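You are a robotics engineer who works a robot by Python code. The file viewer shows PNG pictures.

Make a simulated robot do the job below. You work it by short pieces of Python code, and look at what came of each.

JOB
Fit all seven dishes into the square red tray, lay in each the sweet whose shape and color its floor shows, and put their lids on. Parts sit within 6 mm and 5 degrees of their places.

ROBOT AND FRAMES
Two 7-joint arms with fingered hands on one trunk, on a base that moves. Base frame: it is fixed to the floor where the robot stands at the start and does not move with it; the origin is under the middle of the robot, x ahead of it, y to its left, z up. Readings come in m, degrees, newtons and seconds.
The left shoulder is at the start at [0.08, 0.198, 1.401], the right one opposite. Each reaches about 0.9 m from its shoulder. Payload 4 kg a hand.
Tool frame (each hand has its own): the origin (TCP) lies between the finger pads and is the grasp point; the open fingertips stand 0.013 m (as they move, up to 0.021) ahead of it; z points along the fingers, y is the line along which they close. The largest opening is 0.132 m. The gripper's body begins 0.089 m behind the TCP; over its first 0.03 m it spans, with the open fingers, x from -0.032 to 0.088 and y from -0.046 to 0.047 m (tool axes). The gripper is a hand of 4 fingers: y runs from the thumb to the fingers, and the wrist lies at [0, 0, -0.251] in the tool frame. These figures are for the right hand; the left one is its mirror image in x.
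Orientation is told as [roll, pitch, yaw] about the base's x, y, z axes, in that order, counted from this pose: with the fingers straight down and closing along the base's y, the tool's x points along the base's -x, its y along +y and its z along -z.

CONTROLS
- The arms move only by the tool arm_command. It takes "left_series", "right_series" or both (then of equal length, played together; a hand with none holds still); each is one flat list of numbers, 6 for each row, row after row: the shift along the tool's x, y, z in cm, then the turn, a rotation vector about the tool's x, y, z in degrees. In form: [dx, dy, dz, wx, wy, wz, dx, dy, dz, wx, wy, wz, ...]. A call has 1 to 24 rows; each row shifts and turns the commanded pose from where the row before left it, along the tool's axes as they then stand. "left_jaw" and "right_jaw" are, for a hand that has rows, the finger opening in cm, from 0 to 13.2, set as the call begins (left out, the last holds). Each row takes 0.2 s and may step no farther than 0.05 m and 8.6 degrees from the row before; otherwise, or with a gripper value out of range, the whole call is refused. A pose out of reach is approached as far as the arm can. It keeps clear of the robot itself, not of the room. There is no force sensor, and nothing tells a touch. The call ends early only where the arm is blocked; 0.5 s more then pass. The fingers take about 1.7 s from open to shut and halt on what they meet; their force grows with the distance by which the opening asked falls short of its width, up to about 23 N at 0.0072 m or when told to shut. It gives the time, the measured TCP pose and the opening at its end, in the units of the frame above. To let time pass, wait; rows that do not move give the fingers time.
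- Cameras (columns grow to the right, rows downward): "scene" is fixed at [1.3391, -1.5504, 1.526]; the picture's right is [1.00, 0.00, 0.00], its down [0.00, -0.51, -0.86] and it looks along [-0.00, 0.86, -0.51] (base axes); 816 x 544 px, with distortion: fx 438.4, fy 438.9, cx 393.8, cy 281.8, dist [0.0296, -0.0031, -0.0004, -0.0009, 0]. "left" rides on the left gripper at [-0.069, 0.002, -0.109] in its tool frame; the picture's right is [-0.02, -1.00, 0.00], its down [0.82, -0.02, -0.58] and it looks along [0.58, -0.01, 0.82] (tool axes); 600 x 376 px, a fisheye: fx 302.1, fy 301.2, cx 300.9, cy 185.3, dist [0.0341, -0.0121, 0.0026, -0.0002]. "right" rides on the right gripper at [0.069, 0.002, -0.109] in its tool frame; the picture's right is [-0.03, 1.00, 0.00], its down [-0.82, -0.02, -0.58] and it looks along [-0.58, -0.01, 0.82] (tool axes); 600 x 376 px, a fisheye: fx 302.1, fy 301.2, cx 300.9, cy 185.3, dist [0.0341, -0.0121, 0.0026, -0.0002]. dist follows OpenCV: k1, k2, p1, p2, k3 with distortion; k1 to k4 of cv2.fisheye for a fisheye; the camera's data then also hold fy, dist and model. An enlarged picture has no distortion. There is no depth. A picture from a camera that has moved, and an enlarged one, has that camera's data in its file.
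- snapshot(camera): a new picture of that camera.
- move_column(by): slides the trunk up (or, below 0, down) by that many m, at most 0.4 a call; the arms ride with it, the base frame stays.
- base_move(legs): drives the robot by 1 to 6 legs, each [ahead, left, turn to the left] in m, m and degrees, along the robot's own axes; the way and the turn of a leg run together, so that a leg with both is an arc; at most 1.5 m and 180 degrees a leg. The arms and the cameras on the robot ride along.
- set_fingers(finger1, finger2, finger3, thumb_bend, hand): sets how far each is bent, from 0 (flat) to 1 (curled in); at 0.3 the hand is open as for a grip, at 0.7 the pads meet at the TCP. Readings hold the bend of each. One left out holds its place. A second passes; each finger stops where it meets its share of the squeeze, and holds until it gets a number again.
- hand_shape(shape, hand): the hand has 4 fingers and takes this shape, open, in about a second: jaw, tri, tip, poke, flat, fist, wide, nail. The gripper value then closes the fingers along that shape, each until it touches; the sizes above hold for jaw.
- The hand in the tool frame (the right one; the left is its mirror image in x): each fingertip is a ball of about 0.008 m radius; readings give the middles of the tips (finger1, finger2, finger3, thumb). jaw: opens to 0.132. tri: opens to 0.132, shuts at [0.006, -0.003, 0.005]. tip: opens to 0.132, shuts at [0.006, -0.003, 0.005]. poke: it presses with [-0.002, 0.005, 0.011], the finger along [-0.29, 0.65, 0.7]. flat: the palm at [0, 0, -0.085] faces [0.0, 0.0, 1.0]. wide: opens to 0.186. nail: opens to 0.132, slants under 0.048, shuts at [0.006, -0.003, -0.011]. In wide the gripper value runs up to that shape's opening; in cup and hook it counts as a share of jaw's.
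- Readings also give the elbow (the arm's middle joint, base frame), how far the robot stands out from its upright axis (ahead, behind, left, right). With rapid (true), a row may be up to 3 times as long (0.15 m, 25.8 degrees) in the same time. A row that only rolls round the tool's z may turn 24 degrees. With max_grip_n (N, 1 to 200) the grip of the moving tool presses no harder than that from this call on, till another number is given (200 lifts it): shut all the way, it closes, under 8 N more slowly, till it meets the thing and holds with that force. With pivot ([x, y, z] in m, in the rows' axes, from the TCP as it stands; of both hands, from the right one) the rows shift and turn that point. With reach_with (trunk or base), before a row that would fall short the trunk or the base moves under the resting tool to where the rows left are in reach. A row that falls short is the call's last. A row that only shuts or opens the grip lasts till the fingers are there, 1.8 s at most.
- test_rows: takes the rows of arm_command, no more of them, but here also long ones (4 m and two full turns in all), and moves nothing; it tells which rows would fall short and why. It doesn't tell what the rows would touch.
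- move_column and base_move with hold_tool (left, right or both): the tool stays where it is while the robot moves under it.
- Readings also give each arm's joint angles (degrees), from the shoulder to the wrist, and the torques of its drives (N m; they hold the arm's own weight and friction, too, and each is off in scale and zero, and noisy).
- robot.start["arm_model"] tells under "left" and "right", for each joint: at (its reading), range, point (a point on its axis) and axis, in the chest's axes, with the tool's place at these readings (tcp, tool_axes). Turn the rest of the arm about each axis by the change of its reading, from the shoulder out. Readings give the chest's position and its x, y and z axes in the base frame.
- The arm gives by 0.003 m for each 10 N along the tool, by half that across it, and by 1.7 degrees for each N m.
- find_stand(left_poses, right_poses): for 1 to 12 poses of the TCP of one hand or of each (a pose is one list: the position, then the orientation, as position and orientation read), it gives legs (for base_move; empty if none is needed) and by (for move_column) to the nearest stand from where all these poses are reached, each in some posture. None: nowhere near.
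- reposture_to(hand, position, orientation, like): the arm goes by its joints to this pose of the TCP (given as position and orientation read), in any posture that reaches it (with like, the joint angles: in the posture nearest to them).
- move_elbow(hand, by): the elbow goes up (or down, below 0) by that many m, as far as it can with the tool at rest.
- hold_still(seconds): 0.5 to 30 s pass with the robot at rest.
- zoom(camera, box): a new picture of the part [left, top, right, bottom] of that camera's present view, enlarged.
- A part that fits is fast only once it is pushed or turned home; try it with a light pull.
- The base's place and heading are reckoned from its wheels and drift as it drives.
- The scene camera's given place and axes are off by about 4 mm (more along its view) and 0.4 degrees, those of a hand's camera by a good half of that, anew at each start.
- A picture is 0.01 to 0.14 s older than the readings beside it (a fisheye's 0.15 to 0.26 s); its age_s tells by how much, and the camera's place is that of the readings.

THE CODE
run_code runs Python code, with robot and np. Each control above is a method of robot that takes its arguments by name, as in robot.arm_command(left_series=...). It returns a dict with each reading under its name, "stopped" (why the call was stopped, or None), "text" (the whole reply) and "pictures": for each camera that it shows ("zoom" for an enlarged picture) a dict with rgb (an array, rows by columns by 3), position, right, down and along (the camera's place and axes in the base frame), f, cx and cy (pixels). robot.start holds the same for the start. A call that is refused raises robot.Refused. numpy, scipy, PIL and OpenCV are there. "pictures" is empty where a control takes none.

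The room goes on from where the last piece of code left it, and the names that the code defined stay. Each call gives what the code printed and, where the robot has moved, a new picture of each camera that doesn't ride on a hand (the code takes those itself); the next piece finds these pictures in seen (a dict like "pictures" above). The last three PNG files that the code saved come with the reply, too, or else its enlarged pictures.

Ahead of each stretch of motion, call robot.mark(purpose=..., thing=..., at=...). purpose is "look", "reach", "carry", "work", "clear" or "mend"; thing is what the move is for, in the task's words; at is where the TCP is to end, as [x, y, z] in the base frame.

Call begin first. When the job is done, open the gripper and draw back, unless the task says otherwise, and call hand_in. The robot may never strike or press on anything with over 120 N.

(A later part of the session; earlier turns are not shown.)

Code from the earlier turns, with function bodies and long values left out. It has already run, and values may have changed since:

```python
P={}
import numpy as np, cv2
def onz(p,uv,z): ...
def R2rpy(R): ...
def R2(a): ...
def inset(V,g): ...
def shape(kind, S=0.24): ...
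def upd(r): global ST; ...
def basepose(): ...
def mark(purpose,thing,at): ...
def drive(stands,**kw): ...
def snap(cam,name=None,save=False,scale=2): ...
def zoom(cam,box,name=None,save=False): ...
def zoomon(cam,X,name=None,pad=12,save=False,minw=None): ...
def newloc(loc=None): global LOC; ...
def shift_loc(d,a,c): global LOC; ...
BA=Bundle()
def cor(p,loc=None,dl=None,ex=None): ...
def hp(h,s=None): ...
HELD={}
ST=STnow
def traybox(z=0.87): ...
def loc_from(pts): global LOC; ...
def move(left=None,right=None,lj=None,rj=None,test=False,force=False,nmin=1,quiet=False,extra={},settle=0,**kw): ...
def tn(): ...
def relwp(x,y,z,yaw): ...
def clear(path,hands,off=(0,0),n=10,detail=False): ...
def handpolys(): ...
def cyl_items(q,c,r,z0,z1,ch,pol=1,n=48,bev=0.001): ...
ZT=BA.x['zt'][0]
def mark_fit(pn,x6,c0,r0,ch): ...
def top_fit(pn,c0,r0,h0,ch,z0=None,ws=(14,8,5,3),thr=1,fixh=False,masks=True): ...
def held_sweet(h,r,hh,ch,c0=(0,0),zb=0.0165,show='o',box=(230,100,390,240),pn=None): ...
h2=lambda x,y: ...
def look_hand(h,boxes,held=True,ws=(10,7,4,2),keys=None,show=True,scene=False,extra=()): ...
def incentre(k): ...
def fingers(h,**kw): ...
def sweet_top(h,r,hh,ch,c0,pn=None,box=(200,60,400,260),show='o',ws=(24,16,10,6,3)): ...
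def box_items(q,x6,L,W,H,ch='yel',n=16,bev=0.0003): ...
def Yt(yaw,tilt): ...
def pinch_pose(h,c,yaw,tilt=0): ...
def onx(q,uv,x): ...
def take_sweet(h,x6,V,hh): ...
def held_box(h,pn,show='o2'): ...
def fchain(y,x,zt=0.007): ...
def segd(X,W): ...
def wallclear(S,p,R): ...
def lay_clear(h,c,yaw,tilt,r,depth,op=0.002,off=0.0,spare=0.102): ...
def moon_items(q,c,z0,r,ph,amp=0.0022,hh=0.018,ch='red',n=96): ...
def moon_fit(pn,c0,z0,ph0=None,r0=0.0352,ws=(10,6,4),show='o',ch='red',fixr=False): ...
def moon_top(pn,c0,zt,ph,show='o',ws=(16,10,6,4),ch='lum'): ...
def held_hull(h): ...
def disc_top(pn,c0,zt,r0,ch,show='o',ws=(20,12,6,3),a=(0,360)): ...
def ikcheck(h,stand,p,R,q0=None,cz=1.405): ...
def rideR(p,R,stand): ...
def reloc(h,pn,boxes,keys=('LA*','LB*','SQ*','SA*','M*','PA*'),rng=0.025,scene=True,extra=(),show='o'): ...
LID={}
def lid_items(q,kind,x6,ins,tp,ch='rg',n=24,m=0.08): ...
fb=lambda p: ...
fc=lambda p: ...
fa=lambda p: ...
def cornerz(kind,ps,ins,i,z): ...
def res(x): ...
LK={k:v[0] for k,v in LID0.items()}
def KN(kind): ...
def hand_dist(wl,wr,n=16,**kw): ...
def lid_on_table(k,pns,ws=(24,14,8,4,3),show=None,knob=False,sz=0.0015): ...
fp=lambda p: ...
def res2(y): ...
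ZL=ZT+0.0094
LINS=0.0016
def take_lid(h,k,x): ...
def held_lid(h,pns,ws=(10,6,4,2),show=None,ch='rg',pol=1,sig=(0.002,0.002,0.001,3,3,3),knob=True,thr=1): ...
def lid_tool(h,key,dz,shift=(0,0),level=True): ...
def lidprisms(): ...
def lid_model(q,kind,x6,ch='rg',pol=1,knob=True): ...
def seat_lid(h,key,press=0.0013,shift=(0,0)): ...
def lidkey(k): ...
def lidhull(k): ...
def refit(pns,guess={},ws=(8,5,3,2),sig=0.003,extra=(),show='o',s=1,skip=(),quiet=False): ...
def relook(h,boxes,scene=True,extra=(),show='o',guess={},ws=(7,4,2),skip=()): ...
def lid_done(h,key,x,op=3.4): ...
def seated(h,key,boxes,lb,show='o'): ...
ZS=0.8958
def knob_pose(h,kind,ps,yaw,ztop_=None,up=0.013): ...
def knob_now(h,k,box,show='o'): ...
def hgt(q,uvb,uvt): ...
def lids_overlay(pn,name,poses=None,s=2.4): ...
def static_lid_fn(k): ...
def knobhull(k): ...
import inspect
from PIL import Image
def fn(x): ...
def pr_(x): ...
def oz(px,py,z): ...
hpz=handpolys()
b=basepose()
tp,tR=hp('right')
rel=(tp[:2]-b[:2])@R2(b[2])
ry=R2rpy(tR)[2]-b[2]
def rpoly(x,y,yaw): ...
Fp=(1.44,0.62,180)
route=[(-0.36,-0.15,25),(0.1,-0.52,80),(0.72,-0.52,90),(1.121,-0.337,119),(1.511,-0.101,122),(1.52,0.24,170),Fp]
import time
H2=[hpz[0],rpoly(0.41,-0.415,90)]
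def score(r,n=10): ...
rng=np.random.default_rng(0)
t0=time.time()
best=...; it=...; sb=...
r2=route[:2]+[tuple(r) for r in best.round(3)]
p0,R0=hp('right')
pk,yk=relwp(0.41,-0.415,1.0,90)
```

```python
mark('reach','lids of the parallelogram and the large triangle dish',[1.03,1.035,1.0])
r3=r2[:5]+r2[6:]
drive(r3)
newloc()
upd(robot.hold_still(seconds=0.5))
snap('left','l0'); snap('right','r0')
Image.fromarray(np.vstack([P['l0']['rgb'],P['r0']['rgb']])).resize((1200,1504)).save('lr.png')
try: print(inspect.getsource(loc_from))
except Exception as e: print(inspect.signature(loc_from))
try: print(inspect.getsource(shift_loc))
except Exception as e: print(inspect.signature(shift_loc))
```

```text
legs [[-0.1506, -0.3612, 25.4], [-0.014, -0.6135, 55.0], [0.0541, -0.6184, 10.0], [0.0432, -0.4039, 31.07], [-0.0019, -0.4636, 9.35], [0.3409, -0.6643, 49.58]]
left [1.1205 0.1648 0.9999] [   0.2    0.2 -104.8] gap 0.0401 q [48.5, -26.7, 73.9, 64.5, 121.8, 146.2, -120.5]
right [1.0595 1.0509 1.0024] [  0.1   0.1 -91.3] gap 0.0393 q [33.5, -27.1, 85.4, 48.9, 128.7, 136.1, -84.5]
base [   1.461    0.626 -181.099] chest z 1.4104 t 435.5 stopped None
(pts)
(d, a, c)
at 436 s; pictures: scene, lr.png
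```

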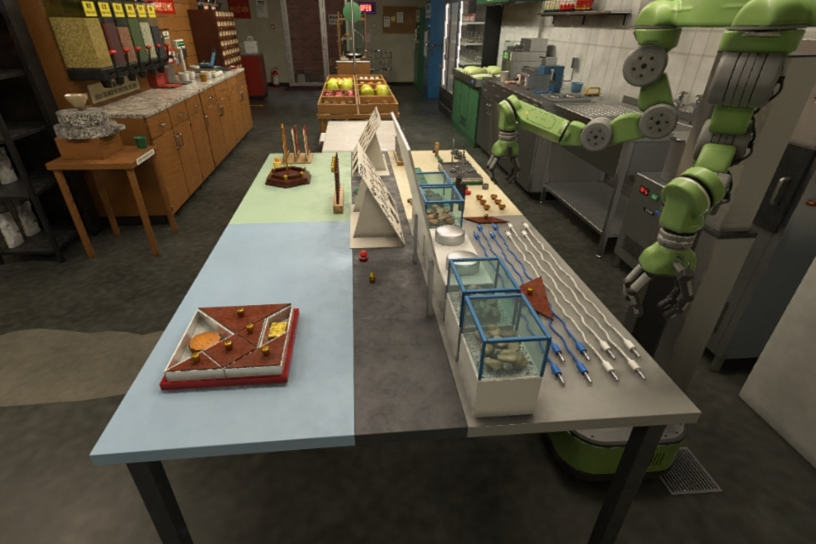

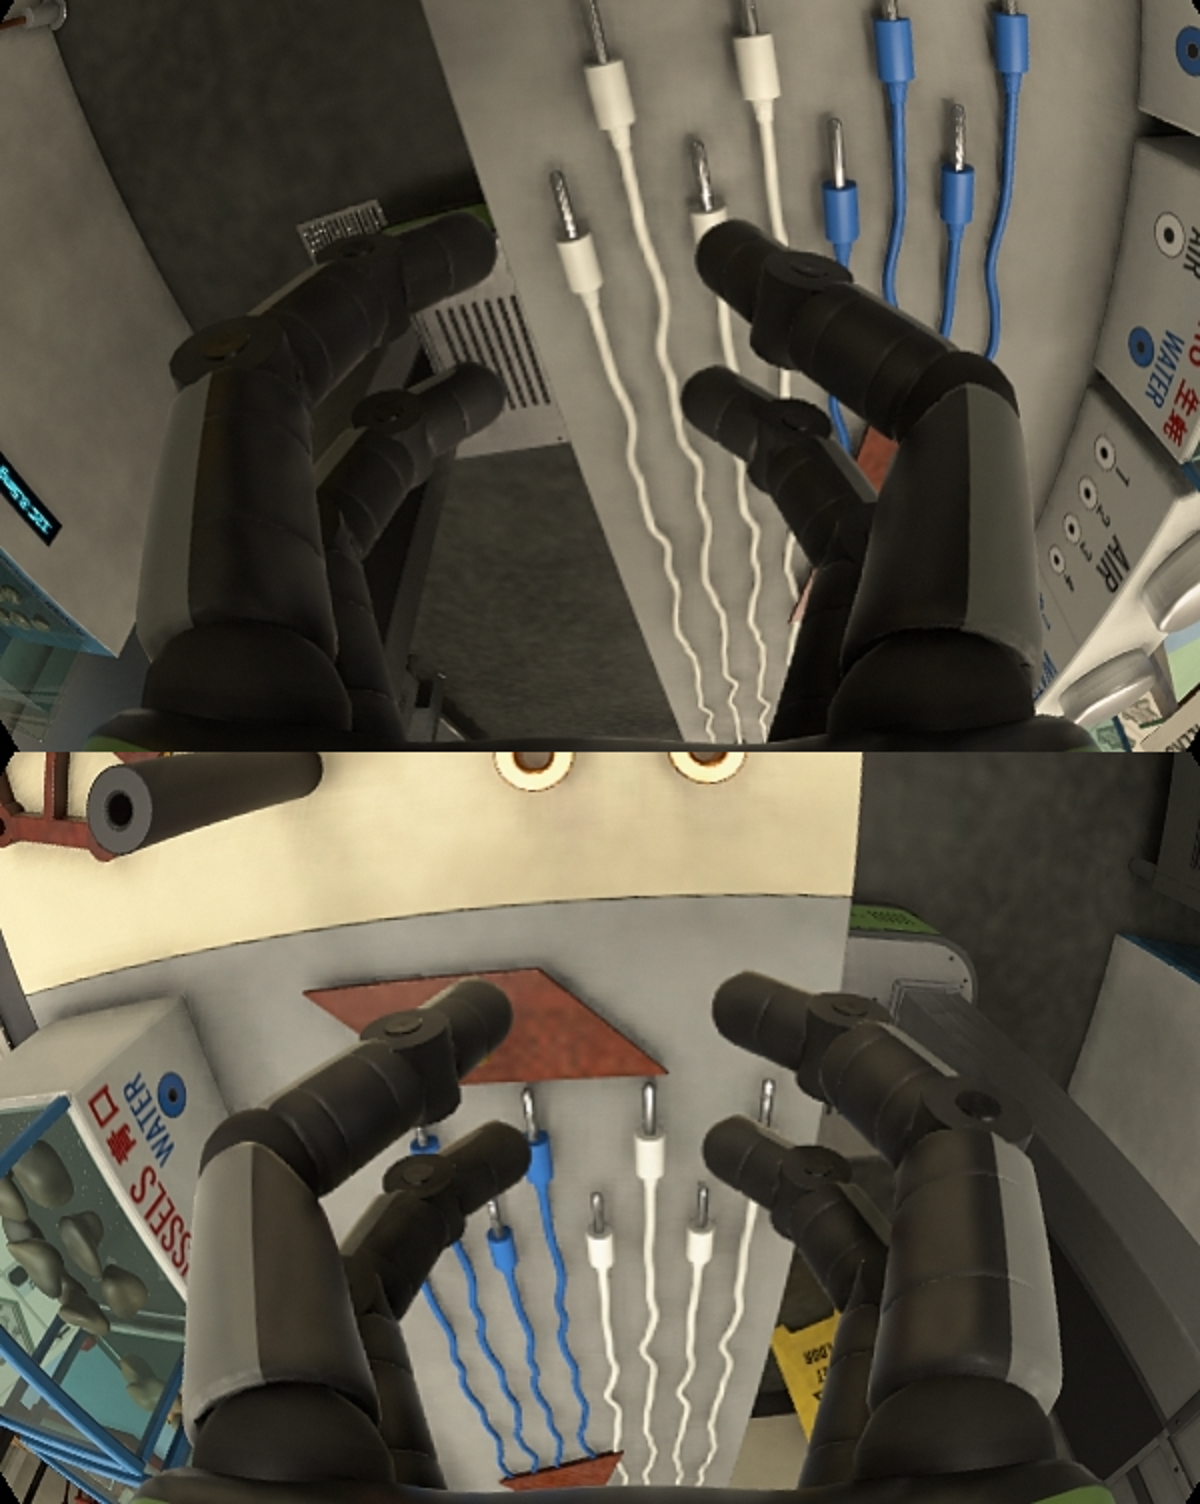

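```python
qr=cor(P['r0']); ql=cor(P['l0']); qf=BA.pic(P['f2'])
mr=onz(qr,np.array([[303,993-752],[540,968-752],[668,1073-752]])/2.0-0.25,ZL)[:,:2]
Vp=np.array([R2(LID['p'][2])@v+LID['p'][:2] for v in inset(shape(LK['p']),LINS)])
print(mr.round(4),Vp.round(4))
ml=onz(ql,np.array([[579,263],[608,94],[757,66],[895,50],[1013,44],[841,212],[958,195]])/2.0-0.25,ZT+0.008)[:,:2]
ms=onz(qf,np.array([[961,571],[979,661],[866,668],[754,675],[641,681],[750,584],[644,590]])/1.5-0.17,ZT+0.008)[:,:2]
print(np.c_[ml,ms,ml-ms].round(4))
```

```text
[[0.9137 1.0279]
 [1.0287 1.0291]
 [1.0845 0.9727]] [[1.022  1.0261]
 [0.9065 1.0252]
 [0.9638 0.9688]
 [1.0792 0.9698]]
[[1.1407 0.2111 1.131  0.2075 0.0097 0.0035]
 [1.1111 0.14   1.1005 0.1367 0.0106 0.0033]
 [1.0502 0.14   1.0398 0.1365 0.0104 0.0034]
 [0.9896 0.1402 0.9801 0.1363 0.0095 0.0039]
 [0.929  0.1405 0.9209 0.1368 0.0082 0.0037]
 [1.0199 0.2102 1.0108 0.2065 0.0091 0.0037]
 [0.9594 0.2105 0.9514 0.2065 0.008  0.004 ]]
at 436 s; pictures: none, as the robot has not moved
```

```python
shift_loc(np.array([0.008,0.0033]),0.2,np.array([1.01,0.58]))
qr=cor(P['r0']); ql=cor(P['l0'])
print(onz(qr,np.array([[303,993-752],[540,968-752],[668,1073-752]])/2.0-0.25,ZL)[:,:2].round(4))
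print((onz(ql,np.array([[579,263],[1013,44]])/2.0-0.25,ZT+0.008)[:,:2]-ms[[0,4]]).round(4)); print(basepose())
pl,Rl=knob_pose('left',LK['lB'],LID['lB'],LID['lB'][2]+180); pr,Rr=knob_pose('right',LK['p'],LID['p'],LID['p'][2]+90)
print(pl,R2rpy(Rl),pr,R2rpy(Rr))
wl=[(pl+[0.01,-0.03,0.07],Rl),(pl+[0,0,0.03],Rl,0.08)]; wr=[(pr+[0,0,0.03],Rr,0.1)]
move(left=wl,right=wr,test=True)
b=basepose(); ikcheck('left',b,pl,Rl); ikcheck('right',b,pr,Rr)
E=(0.31,-0.25,90)
p,R=knob_pose('left',LK['lB'],BA.x['LA*'],BA.x['LA*'][2]+180,ZS); ikcheck('left',E,p,R)
p,R=knob_pose('right',LK['p'],BA.x['PA*'],180.4,ZS); ikcheck('right',E,p,R)
print([j['range'] for j in robot.start['arm_model']['left']['joints']] if 'joints' in robot.start['arm_model']['left'] else robot.start['arm_model']['left'])
```

```text
[[0.9073 1.0249]
 [1.0222 1.0257]
 [1.0778 0.9692]]
[[ 0.0004 -0.0002]
 [-0.0014  0.0007]]
[   1.4532    0.6207 -181.2985]
[0.9674 0.4288 0.8784] [   0.        0.     -103.4746] [0.9927 1.0155 0.8784] [  0.       0.     -89.5186]
12 rows: in reach
left radial 0.405 az 1 err 0.0 [  1.  -7.  38.  69. 137. 124. -56.]
right radial 0.435 az -25 err 0.0 [ 26.  -0.  37.  61. 139. 121. -69.]
left radial 0.477 az -2 err 0.0 [  -2.    6.   43.   49.  138.  122. -130.]
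right radial 0.529 az 22 err 0.0 [-22.  25.  24.  46. 140. 118. -18.]
{'at': [-17.62, 42.75, 35.65, 35.62, 117.63, 150.73, -134.72], 'range': [[-107.0, 107.0], [-66.0, 124.0], [-26.0, 95.0], [2.0, 147.0], [-164.0, 164.0], [-164.0, 164.0], [-172.0, 172.0]], 'point': [[0.0763, 0.1988, 0.1002], [0.0766, 0.1987, 0.0002], [0.1855, 0.1641, -0.1229], [0.3492, 0.1121, -0.1209], [0.4482, 0.0807, -0.1138], [0.6286, 0.0234, -0.0289], [0.629, 0.0232, -0.0989]], 'axis': [[-0.0024, 0.0008, 1.0], [-0.3027, -0.9531, 0.0], [-0.3027, -0.9531, 0.0], [-0.3027, -0.9531, 0.0], [-0.8696, 0.2761, -0.4093], [-0.6127, 0.6159, 0.4952], [-0.0053, 0.0028, 1.0]], 'slides': [False, False, False, False, False, False, False], 'tcp': [0.6299, 0.0227, -0.2802], 'tool_axes': [[-1.0, -0.0012, -0.0053], [-0.0012, 1.0, -0.0028], [0.0053, -0.0028, -1.0]]}
at 436 s; pictures: scene
```

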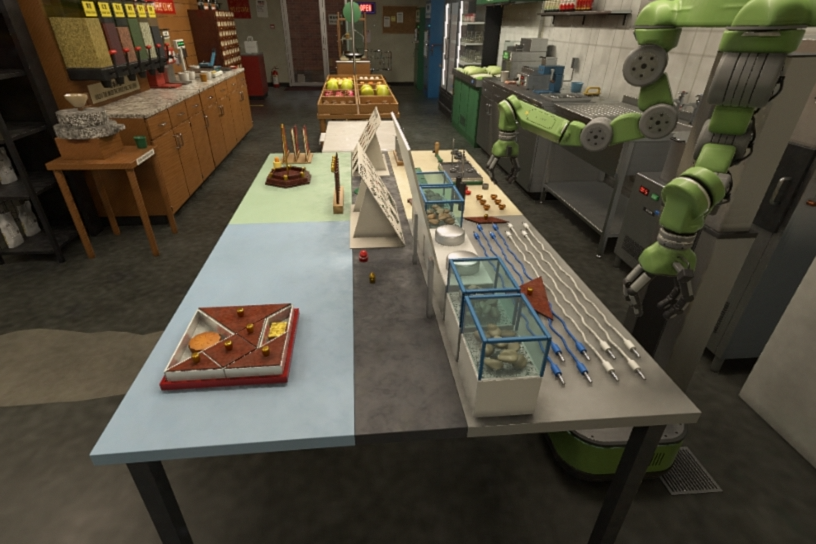

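```python
mark('reach','lids of the large triangle and the parallelogram dish',pl)
move(left=wl,right=wr,settle=2)
xl,kbl=knob_now('left','lB',(130,10,450,330),show='ol')
xr,kbr=knob_now('right','p',(150,40,450,330),show='or')
```

```text
left [0.9662 0.424  0.9071] [   0.1    0.2 -103.3] gap 0.0401 q [2.3, -10.5, 43.4, 71.9, 132.1, 132.0, -62.5]
right [0.9948 1.0121 0.9085] [  0.   -0.2 -89.8] gap 0.0393 q [25.2, -13.3, 63.0, 47.9, 139.2, 120.0, -67.6]
base [   1.453    0.621 -181.299] chest z 1.406 t 439.6 stopped None
  fit: 55/90 pts, inl 54, med 0.14px
lB [ 0.9797  0.4409 76.4896  0.8606] was [ 0.981   0.4441 76.5254]
knob foot in tool [ 0.0195 -0.0008  0.0472]
  fit: 48/120 pts, inl 47, med 0.17px
p [   0.9936    0.9921 -180.0207    0.8597] was [   0.9929    0.9975 -179.5186]
knob foot in tool [-0.0188 -0.0015  0.0486]
at 440 s; pictures: scene, ol.png, or.png
```

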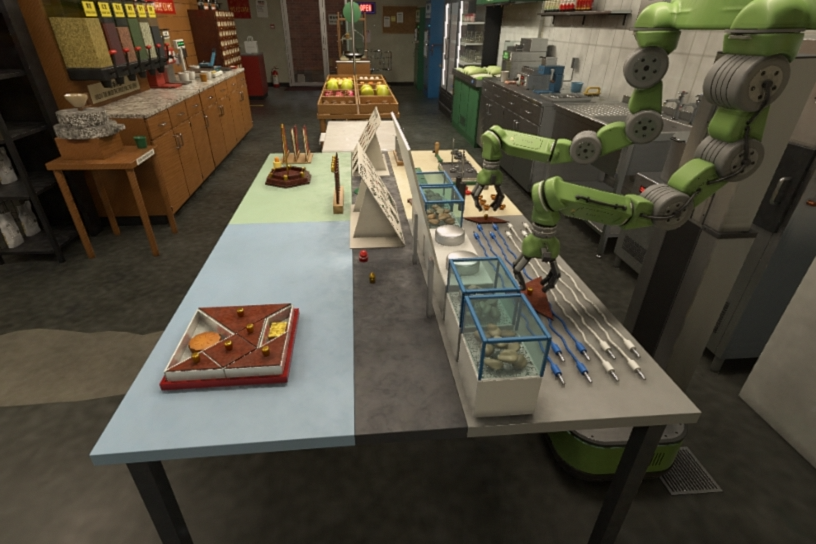

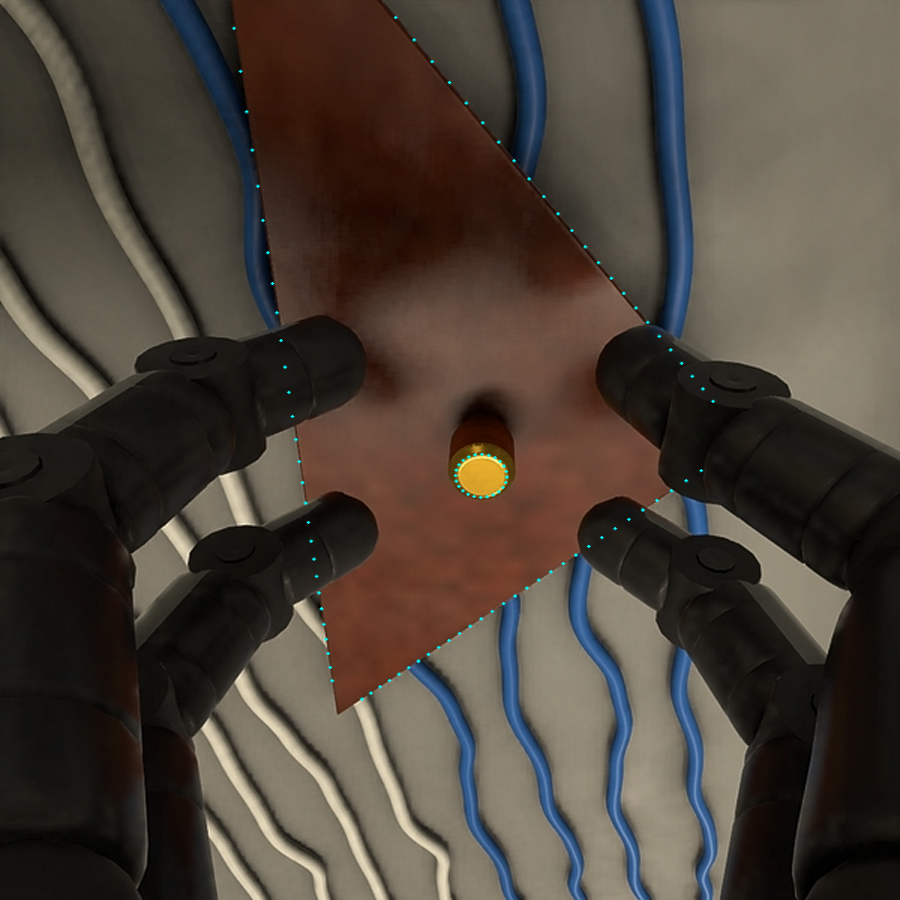

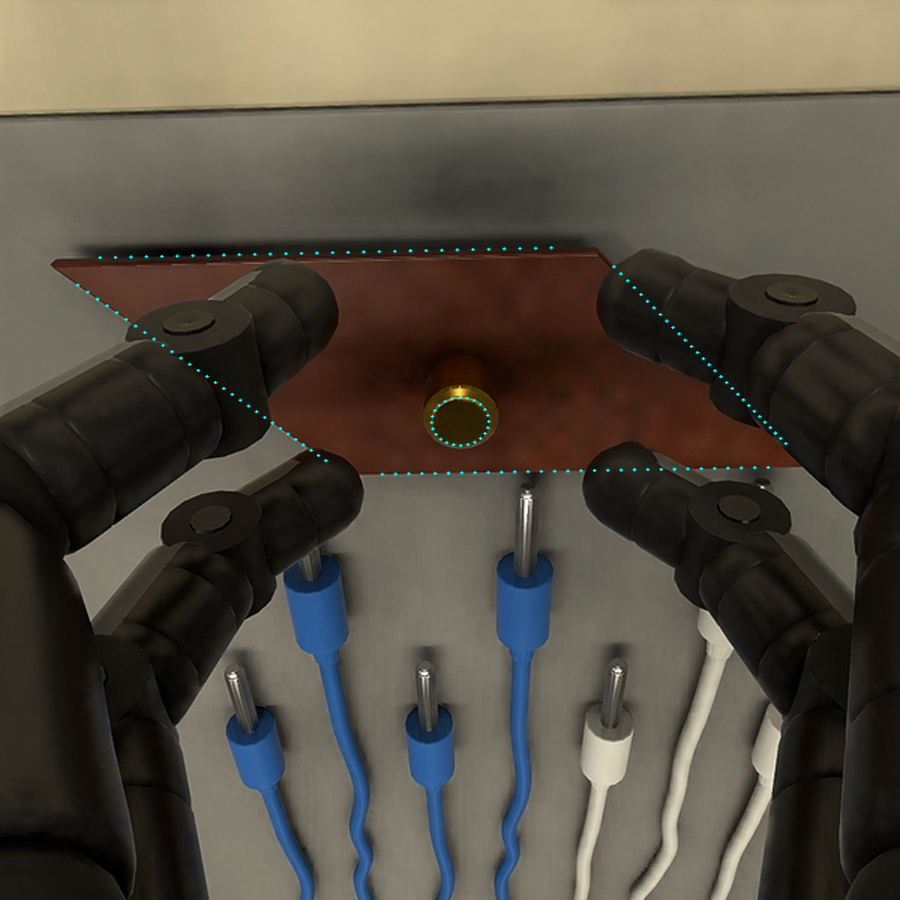

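```python
LID['lB']=xl[:3]; LID['p']=xr[:3]
pl,Rl=knob_pose('left',LK['lB'],xl,xl[2]+180,xl[3]); pr,Rr=knob_pose('right',LK['p'],xr,xr[2]+90,xr[3])
print(pl-hp('left')[0],pr-hp('right')[0])
move(left=[(pl+[0,0,0.012],Rl,0.05),(pl,Rl,0.04)],right=[(pr+[0,0,0.012],Rr,0.05),(pr,Rr,0.04)],settle=2)
xl,kbl=knob_now('left','lB',(130,10,450,330),show='ol')
xr,kbr=knob_now('right','p',(130,40,470,330),show='or')
```

```text
[-0.0003  0.0018 -0.0291] [-0.0014 -0.001  -0.0305]
left [0.967  0.4261 0.8793] [  -0.2    0.1 -103.4] gap 0.0401 q [1.9, -9.1, 38.2, 71.8, 136.7, 124.8, -57.5]
right [0.9927 1.0111 0.8776] [  0.   -0.2 -89.8] gap 0.0393 q [25.1, -11.0, 57.6, 47.2, 142.4, 114.3, -64.3]
base [   1.453    0.621 -181.299] chest z 1.406 t 441.0 stopped None
  fit: 52/90 pts, inl 51, med 0.15px
lB [ 0.9799  0.4415 76.3541  0.8614] was [ 0.9797  0.4409 76.4896]
knob foot in tool [ 0.0187 -0.0006  0.0176]
  fit: 32/120 pts, inl 32, med 0.41px
p [   0.9934    0.9933 -179.2175    0.8597] was [   0.9936    0.9921 -180.0207]
knob foot in tool [-0.0172  0.0004  0.0183]
at 441 s; pictures: scene, ol.png, or.png
```

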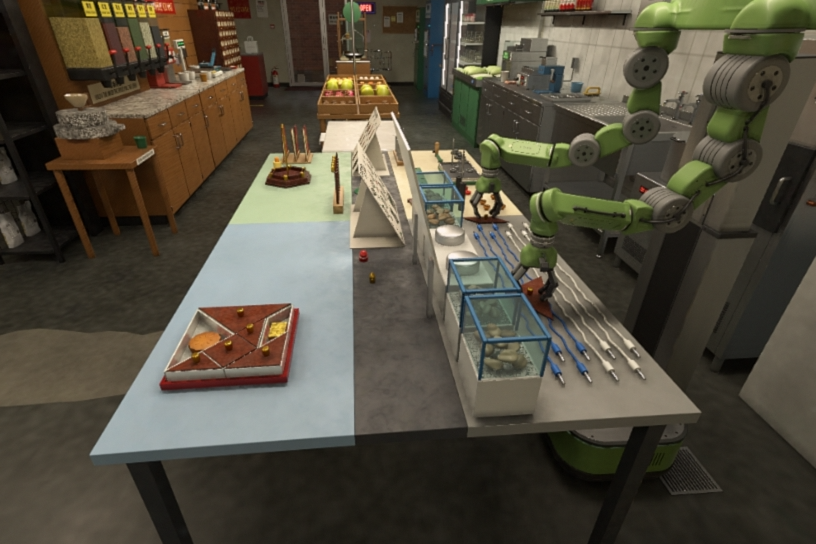

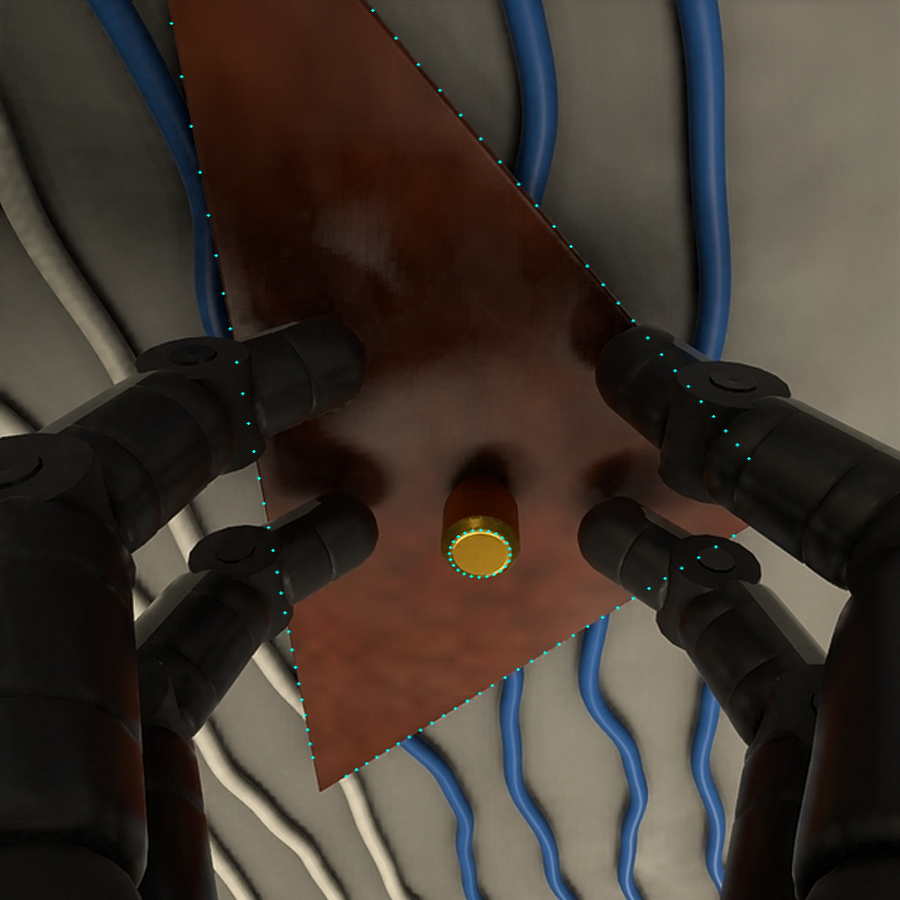

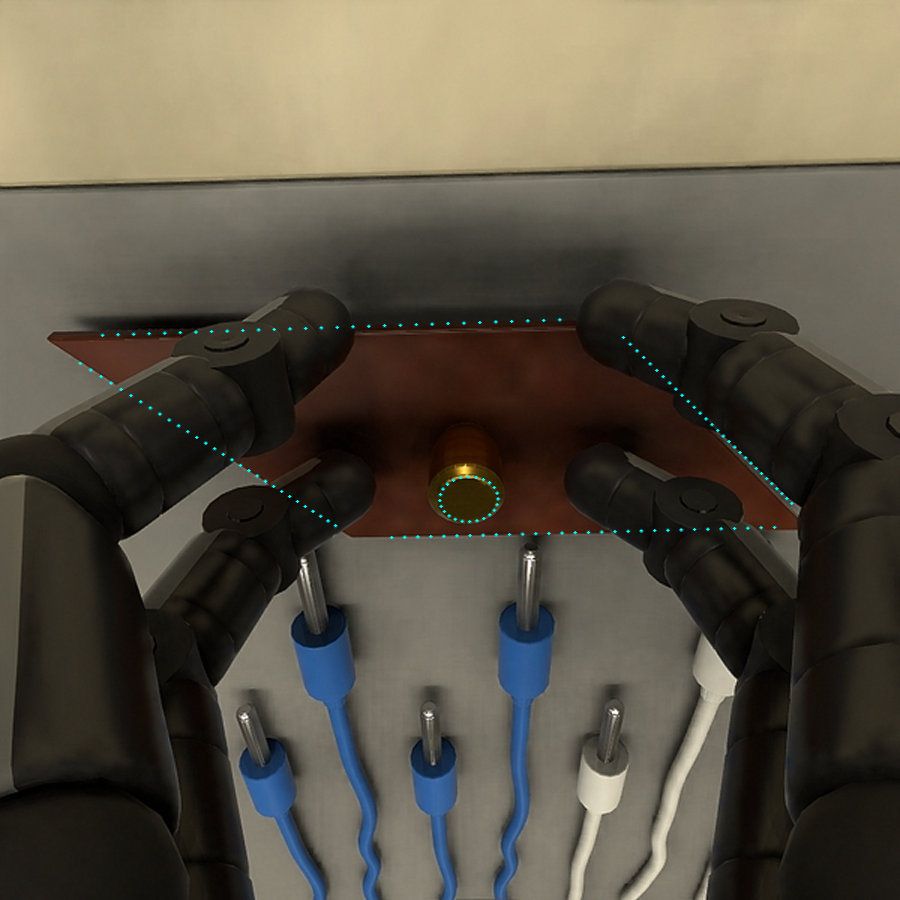

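```python
LID['lB']=xl[:3]; LID['p']=np.r_[xr[:2],-179.8]
fingers('left',finger2=0.72,finger3=0.72)
fingers('right',finger2=0.72,finger3=0.72)
xl,kbl=knob_now('left','lB',(130,10,450,330),show='ol')
xr,kbr=knob_now('right','p',(130,40,470,330),show='or')
```

```text
left bend [0.58, 0.66, 0.66, 0.58] tips [[-0.0174, 0.0279, 0.0046], [0.0182, 0.0142, 0.0062], [0.0179, -0.0142, 0.0059], [-0.0174, -0.0269, 0.0053]] gap 0.0407 None
right bend [0.58, 0.67, 0.66, 0.58] tips [[0.0183, 0.028, 0.0052], [-0.0186, 0.0135, 0.0051], [-0.0184, -0.0137, 0.0066], [0.0179, -0.0277, 0.0045]] gap 0.0414 None
  fit: 49/90 pts, inl 48, med 0.10px
lB [ 0.981   0.4413 76.3894  0.8611] was [ 0.9799  0.4415 76.3541]
knob foot in tool [0.0187 0.0006 0.0181]
  fit: 30/120 pts, inl 30, med 0.10px
p [   0.9932    0.9935 -179.9082    0.8587] was [   0.9934    0.9933 -179.8   ]
knob foot in tool [-0.0173 -0.0003  0.0191]
at 444 s; pictures: scene, ol.png, or.png
```

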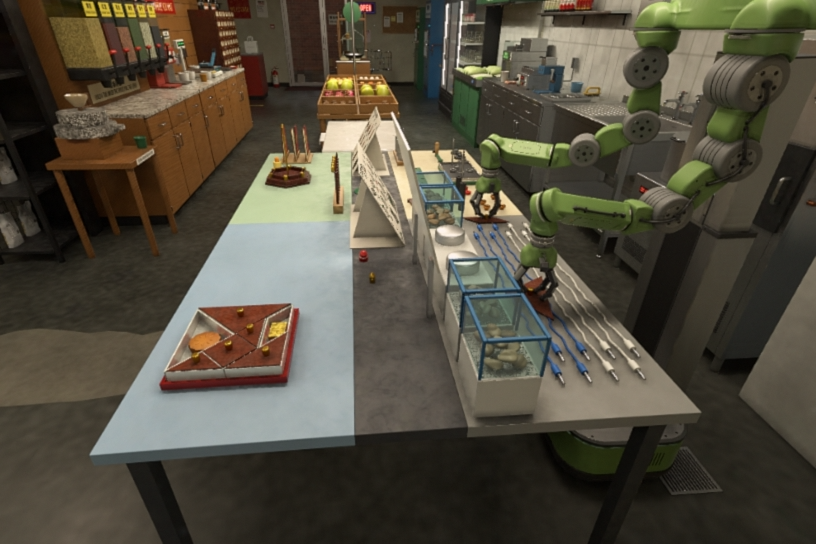

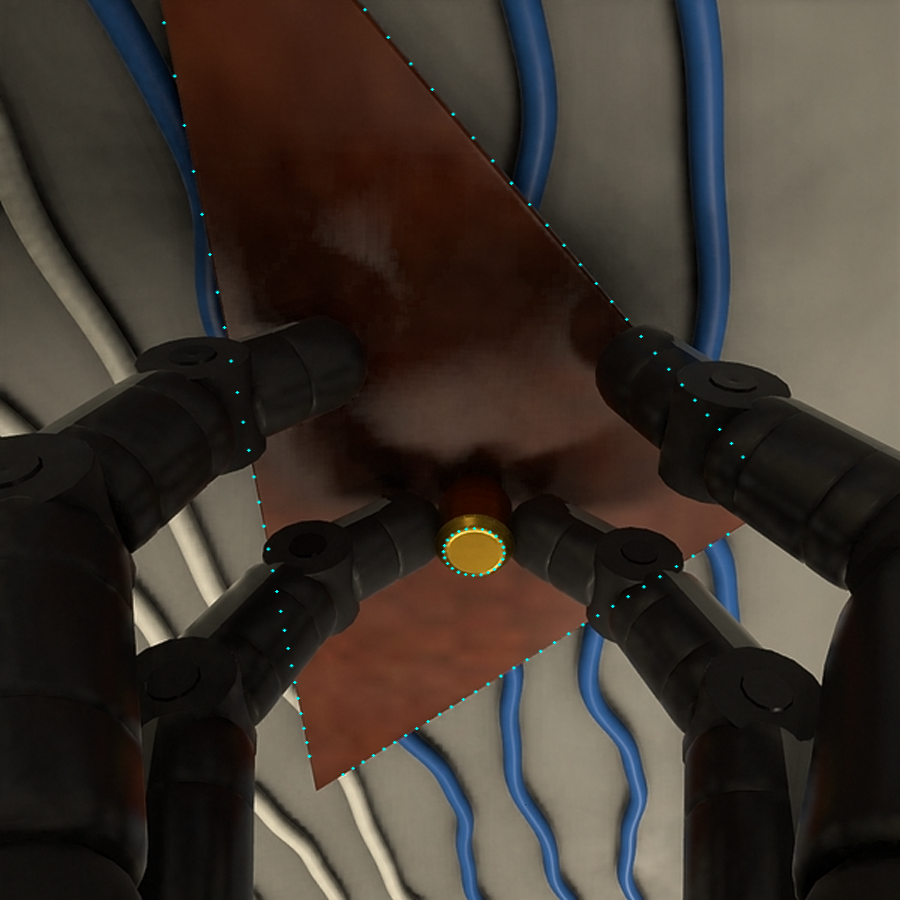

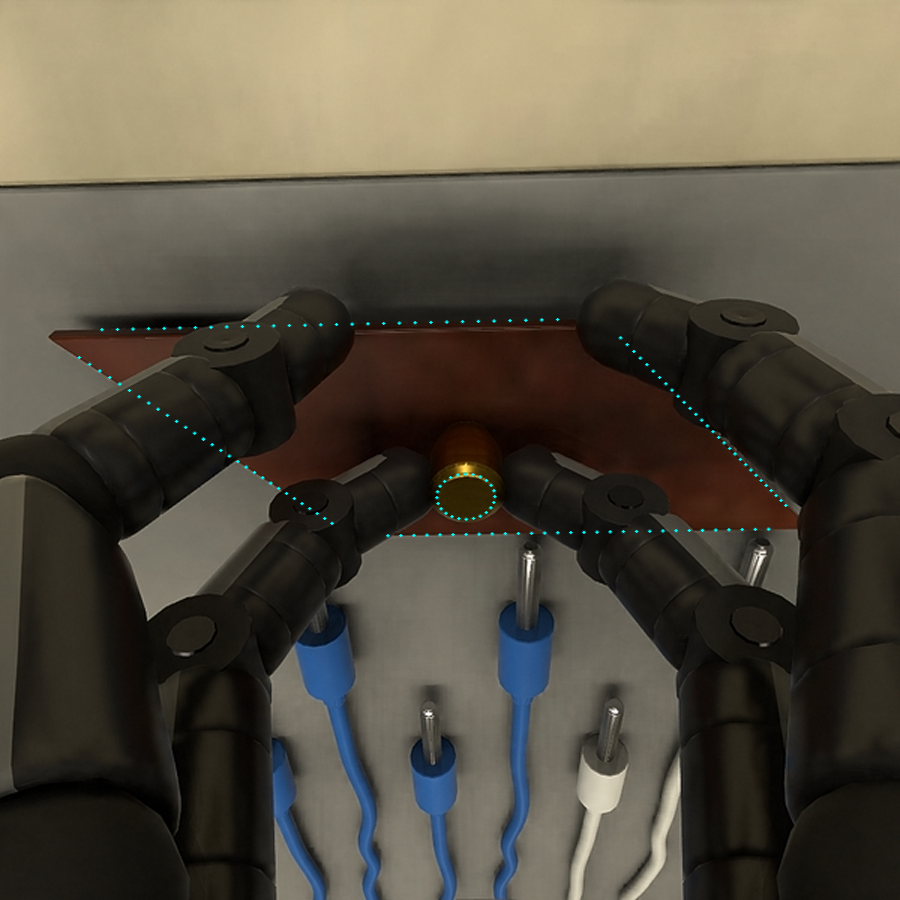

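```python
xr2=xr.copy(); xr2[1]-=0.0005; xr2[3]=0.8597
take_lid('left','lB',xl); take_lid('right','p',xr2)
REL0={h:HELD[h]['rel'] for h in ('left','right')}
pl,Rl=hp('left'); pr,Rr=hp('right')
mark('carry','lids of the large triangle and the parallelogram dish',pl+[0,0,0.03])
move(left=[(pl+[0,0,0.008],Rl,0.03),(pl+[0,0,0.03],Rl,0.06)],right=[(pr+[0,0,0.008],Rr,0.03),(pr+[0,0,0.03],Rr,0.06)],settle=2)
print(ST['left_fingertips'],ST['right_fingertips'])
zoom('left',(130,10,450,330),'hl'); zoom('right',(130,40,470,330),'hr')
x1,i1=held_lid('left',['hl'],ws=(6,4,2),thr=0.7,show='ol',sig=(0.001,0.001,0.0005,3,3,3))
x2,i2=held_lid('right',['hr'],ws=(6,4,2),thr=0.7,show='or',sig=(0.001,0.001,0.0005,3,3,3))
```

```text
left [0.9653 0.4262 0.9085] [  -0.2    0.1 -103.5] gap 0.0407 q [1.9, -10.8, 43.2, 72.6, 132.3, 131.6, -61.9]
right [0.9933 1.0115 0.9075] [  0.1   0.4 -89.7] gap 0.0414 q [24.8, -13.1, 62.5, 48.2, 138.8, 119.9, -67.3]
base [   1.453    0.621 -181.299] chest z 1.4059 t 445.2 stopped None
[[-0.0174, 0.0279, 0.0046], [0.0182, 0.0142, 0.0062], [0.018, -0.0131, 0.0066], [-0.0174, -0.0269, 0.0053]] [[0.0183, 0.028, 0.0052], [-0.0186, 0.0135, 0.0051], [-0.0184, -0.0137, 0.0066], [0.0179, -0.0277, 0.0045]]
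  fit: 69/110 pts, inl 67, med 0.10px
left lid at [ 0.979   0.4419  0.8895  1.0461  0.3572 76.208 ] knob in tool [0.0188 0.0002 0.0186] moved [-0.0004  0.0002 -0.0007  1.0053  0.326  -0.2026]
  fit: 53/140 pts, inl 52, med 0.16px
right lid at [   0.9934    0.9935    0.8882    0.0414    1.2035 -179.8014] knob in tool [-0.017   0.0003  0.0185] moved [ 0.0006  0.0009 -0.0004  0.1258  1.1338  0.1043]
at 445 s; pictures: scene, ol.png, or.png
```

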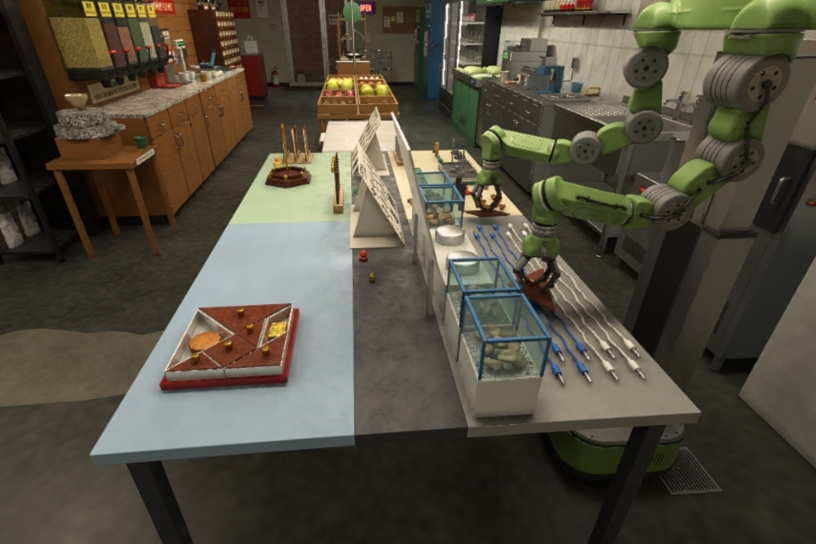

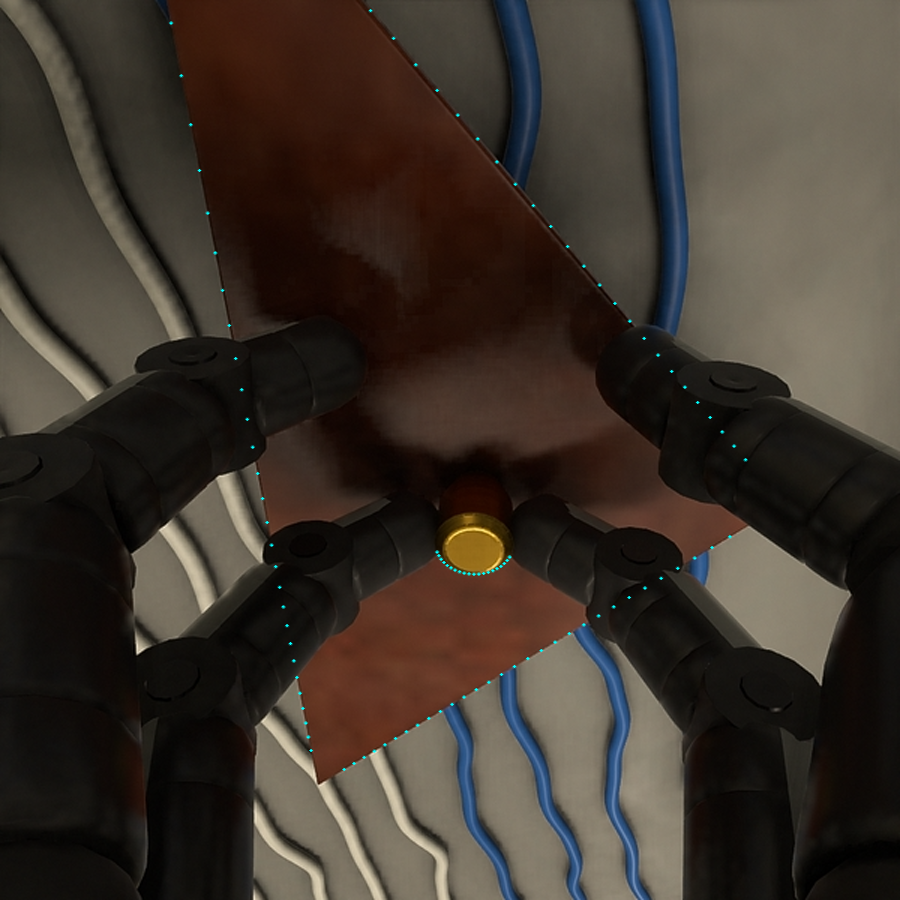

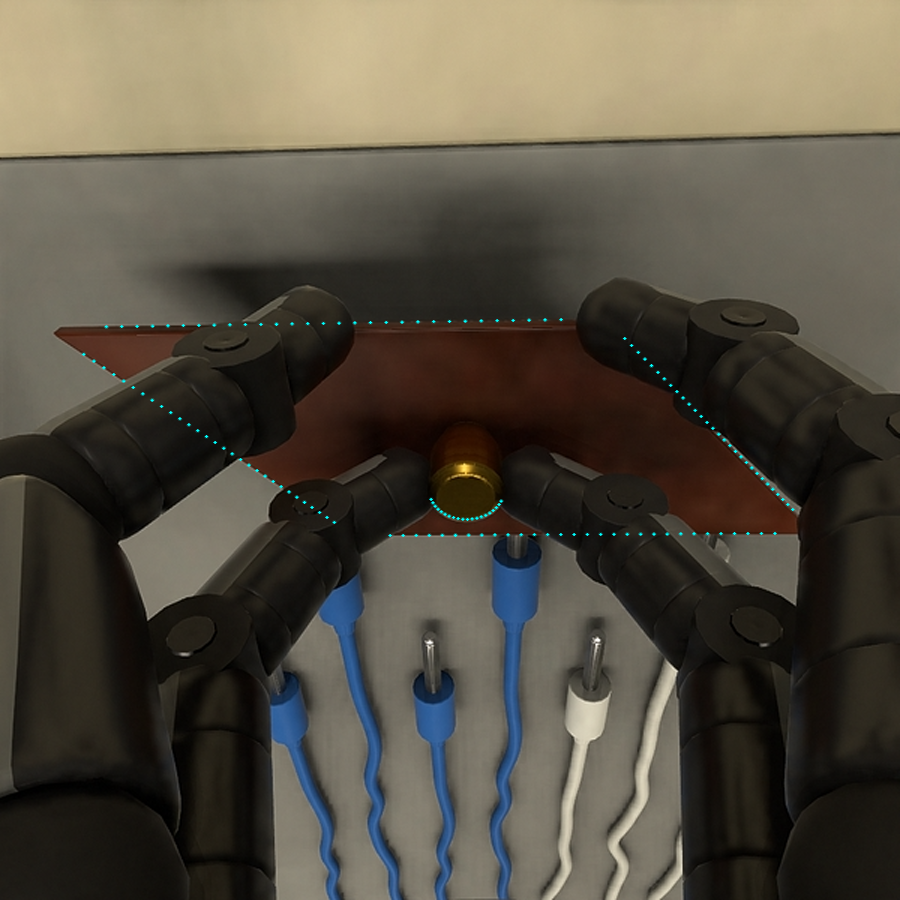

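```python
b=basepose(); print(b)
H0=[np.array(a) for a in handpolys()]; print([a.round(3).tolist() for a in H0])
def relof(h):
    tp,tR=hp(h); return (tp[:2]-b[:2])@R2(b[2]),(R2rpy(tR)[2]-b[2])%360
RL_,RR2=relof('left'),relof('right'); print(RL_,RR2)
def hpoly(i,x,y,yaw):
    r,ry=(RL_,RR2)[i]; return (H0[i]-r)@R2(yaw-ry).T+[x,y]
for z in (1.09,1.11):
    pl,Rl=hp('left'); pr,Rr=hp('right')
    move(left=[(np.r_[pl[:2],z],Rl)],right=[(np.r_[pr[:2],z],Rr)],test=True)
    ikcheck('left',b,np.r_[pl[:2],z],Rl); ikcheck('right',b,np.r_[pr[:2],z],Rr)
back=[(1.47,-0.103,130.4),(1.093,-0.372,121),(0.72,-0.52,90),(0.35,-0.52,90),(0.31,-0.25,90)]
for L_,R_ in [((0.33,0.47,76),(0.42,-0.25,90)),((0.33,0.47,90),(0.40,-0.30,90)),((0.34,-0.06,77),(0.40,-0.42,90))]:
    print(L_,R_,{k:round(float(v),3) for k,v in clear([b]+back,[hpoly(0,*L_),hpoly(1,*R_)],(0,0),20,True).items()})
```

```text
[   1.4532    0.6207 -181.2985]
[[[0.574, 0.222], [0.522, 0.29], [0.458, 0.311], [0.408, 0.258], [0.393, 0.19], [0.407, 0.085], [0.559, 0.154]], [[0.555, -0.388], [0.553, -0.342], [0.497, -0.333], [0.381, -0.336], [0.385, -0.416], [0.452, -0.469], [0.492, -0.468], [0.555, -0.412]]]
(array([0.4836, 0.2059]), np.float64(77.87260805070879)) (array([ 0.4689, -0.379 ]), np.float64(91.58757786090426))
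7 rows: in reach
left radial 0.406 az 1 err 0.0 [  1. -18.  90.  46. 106. 164. -87.]
right radial 0.432 az -25 err 0.0 [  25.   -9.   83.   43.  106.  164. -101.]
7 rows: left hand would fall short: row 7 (row 7: joint 3, 6 at its end (1 is at the shoulder); short by 0.013 m and 0.0 degrees; no clear posture reaches the last pose from here; it does with the base -0.071 m ahead and 0.071 to the left; it does with the tool turned by [1.0, 15.0, 0.0] degrees about the base axes; with reach_with the robot looks for a place from which the rows are in reach)
left radial 0.406 az 1 err 0.376 [  1. -17.  95.  41. 106. 164. -87.]
right radial 0.432 az -25 err 0.0 [  25.   -9.   90.   37.  105.  164. -101.]
(0.33, 0.47, 76) (0.42, -0.25, 90) {'leg': 0.072, 'leg0': 0.068, 'sign': 0.07, 'wallA': 0.223, 'wallB': 0.17, 'wallC': 0.317, 'top': 0.28, 'tank0': 0.074, 'hw0': 0.606, 'tank1': -0.013, 'hw1': 0.71}
(0.33, 0.47, 90) (0.4, -0.3, 90) {'leg': 0.072, 'leg0': 0.068, 'sign': 0.07, 'wallA': 0.223, 'wallB': 0.17, 'wallC': 0.317, 'top': 0.28, 'tank0': 0.07, 'hw0': 0.529, 'tank1': -0.058, 'hw1': 0.659}
(0.34, -0.06, 77) (0.4, -0.42, 90) {'leg': 0.072, 'leg0': 0.068, 'sign': 0.07, 'wallA': 0.223, 'wallB': 0.17, 'wallC': 0.317, 'top': 0.28, 'tank0': 0.032, 'hw0': 0.714, 'tank1': -0.167, 'hw1': 0.568}
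at 445 s; pictures: scene
```

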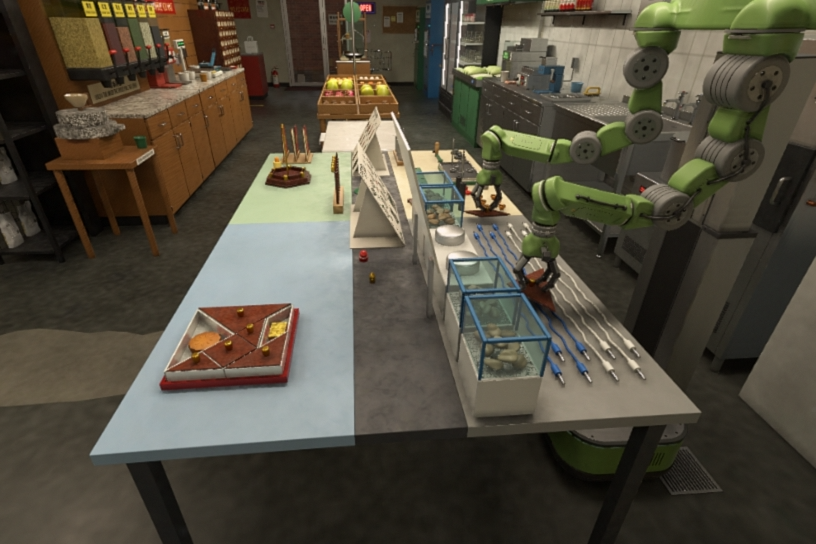

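```python
def sc2(route,Lp,Rp,n=8):
    c=clear([b]+[tuple(r) for r in route],[hpoly(0,*Lp),hpoly(1,*Rp)],(0,0),n,True); v=np.array([c[k] for k in ('leg','leg0','sign','tank0','tank1','wallA','wallB')]); return -np.log(np.sum(np.exp(-v/0.005)))*0.005,c
for E_ in [(0.31,-0.25,90),(0.28,-0.25,90),(0.30,-0.27,90)]:
  for Rp in [(0.42,-0.20,90),(0.40,-0.18,90),(0.40,-0.15,90),(0.38,-0.20,90)]:
    rt=[(1.47,-0.103,130.4),(1.093,-0.372,121),(0.72,-0.54,90),(0.35,-0.54,90),E_]
    s,c=sc2(rt,(0.33,0.47,78),Rp); print(E_,Rp,{k:round(float(v),3) for k,v in c.items() if k in('leg','leg0','sign','tank0','tank1','wallB')})
```

```text
(0.31, -0.25, 90) (0.42, -0.2, 90) {'leg': 0.072, 'leg0': 0.068, 'sign': 0.07, 'wallB': 0.152, 'tank0': 0.075, 'tank1': 0.036}
(0.31, -0.25, 90) (0.4, -0.18, 90) {'leg': 0.072, 'leg0': 0.068, 'sign': 0.07, 'wallB': 0.152, 'tank0': 0.075, 'tank1': 0.041}
(0.31, -0.25, 90) (0.4, -0.15, 90) {'leg': 0.072, 'leg0': 0.068, 'sign': 0.07, 'wallB': 0.152, 'tank0': 0.075, 'tank1': 0.025}
(0.31, -0.25, 90) (0.38, -0.2, 90) {'leg': 0.072, 'leg0': 0.068, 'sign': 0.07, 'wallB': 0.152, 'tank0': 0.075, 'tank1': 0.041}
(0.28, -0.25, 90) (0.42, -0.2, 90) {'leg': 0.072, 'leg0': 0.056, 'sign': 0.07, 'wallB': 0.152, 'tank0': 0.075, 'tank1': 0.045}
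(0.28, -0.25, 90) (0.4, -0.18, 90) {'leg': 0.072, 'leg0': 0.056, 'sign': 0.07, 'wallB': 0.152, 'tank0': 0.075, 'tank1': 0.041}
(0.28, -0.25, 90) (0.4, -0.15, 90) {'leg': 0.072, 'leg0': 0.056, 'sign': 0.07, 'wallB': 0.152, 'tank0': 0.075, 'tank1': 0.025}
(0.28, -0.25, 90) (0.38, -0.2, 90) {'leg': 0.072, 'leg0': 0.056, 'sign': 0.07, 'wallB': 0.152, 'tank0': 0.075, 'tank1': 0.056}
(0.3, -0.27, 90) (0.42, -0.2, 90) {'leg': 0.072, 'leg0': 0.082, 'sign': 0.07, 'wallB': 0.152, 'tank0': 0.075, 'tank1': 0.039}
(0.3, -0.27, 90) (0.4, -0.18, 90) {'leg': 0.072, 'leg0': 0.082, 'sign': 0.07, 'wallB': 0.152, 'tank0': 0.075, 'tank1': 0.041}
(0.3, -0.27, 90) (0.4, -0.15, 90) {'leg': 0.072, 'leg0': 0.082, 'sign': 0.07, 'wallB': 0.152, 'tank0': 0.075, 'tank1': 0.025}
(0.3, -0.27, 90) (0.38, -0.2, 90) {'leg': 0.072, 'leg0': 0.082, 'sign': 0.07, 'wallB': 0.152, 'tank0': 0.075, 'tank1': 0.048}
at 445 s; pictures: none, as the robot has not moved
```

```python
kL=R2(BA.x['LA*'][2])@KN(LK['lB'])[:2]+BA.x['LA*'][:2]+[0,0.018]; kR=BA.x['PA*'][:2]+[0.018,0]
def total(z):
    rt=z[:15].reshape(5,3); Rp=(z[15],z[16],z[17]); s,c=sc2(rt,(0.33,0.47,78),Rp)
    e=rt[-1]; rl=np.linalg.norm((kL-e[:2])@R2(e[2])-[0.0765,0.198]); rr=np.linalg.norm((kR-e[:2])@R2(e[2])-[0.0765,-0.197]); r0=np.linalg.norm(np.array(Rp[:2])-[0.0765,-0.197])
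    pen=max(0,rl-0.52)+max(0,rr-0.555)+max(0,0.335-r0)+0.003*max(0,abs(e[2]-90)-3)+0.0001*abs(Rp[2]-90)
    return s-pen,c,rl,rr
z=np.array([1.47,-0.103,130.4,1.093,-0.372,121,0.72,-0.54,90,0.35,-0.54,90,0.29,-0.265,90,0.41,-0.21,90.]); sg=np.array([0.015,0.015,3]*5+[0.01,0.015,6])
sb=total(z)[0]; t0=time.time(); it=0
while time.time()-t0<55:
    it+=1; z2=z.copy(); i=rng.integers(0,6); z2[3*i:3*i+3]+=rng.normal(size=3)*sg[3*i:3*i+3]*rng.choice([0.4,1,2])
    s=total(z2)[0]
    if s>sb+1e-5: z,sb=z2,s
s,c,rl,rr=total(z); print(it,s,z.reshape(6,3).round(3),{k:round(float(v),3) for k,v in c.items()},rl,rr)
print({k:round(float(v),3) for k,v in sc2(z[:15].reshape(5,3),(0.33,0.47,78),z[15:],40)[1].items()})
```

```text
1165 0.06740411599179763 [[  1.471  -0.093 133.252]
 [  1.105  -0.361 119.561]
 [  0.763  -0.666  83.986]
 [  0.219  -0.534  86.348]
 [  0.293  -0.284  92.268]
 [  0.419  -0.199  89.95 ]] {'leg': 0.072, 'leg0': 0.095, 'sign': 0.071, 'wallA': 0.105, 'wallB': 0.135, 'wallC': 0.323, 'top': 0.289, 'tank0': 0.086, 'hw0': 0.593, 'tank1': 0.095, 'hw1': 0.592} 0.5197178968788831 0.5465694865425198
{'leg': 0.071, 'leg0': 0.095, 'sign': 0.068, 'wallA': 0.098, 'wallB': 0.13, 'wallC': 0.323, 'top': 0.282, 'tank0': 0.086, 'hw0': 0.586, 'tank1': 0.095, 'hw1': 0.592}
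at 445 s; pictures: none, as the robot has not moved
```

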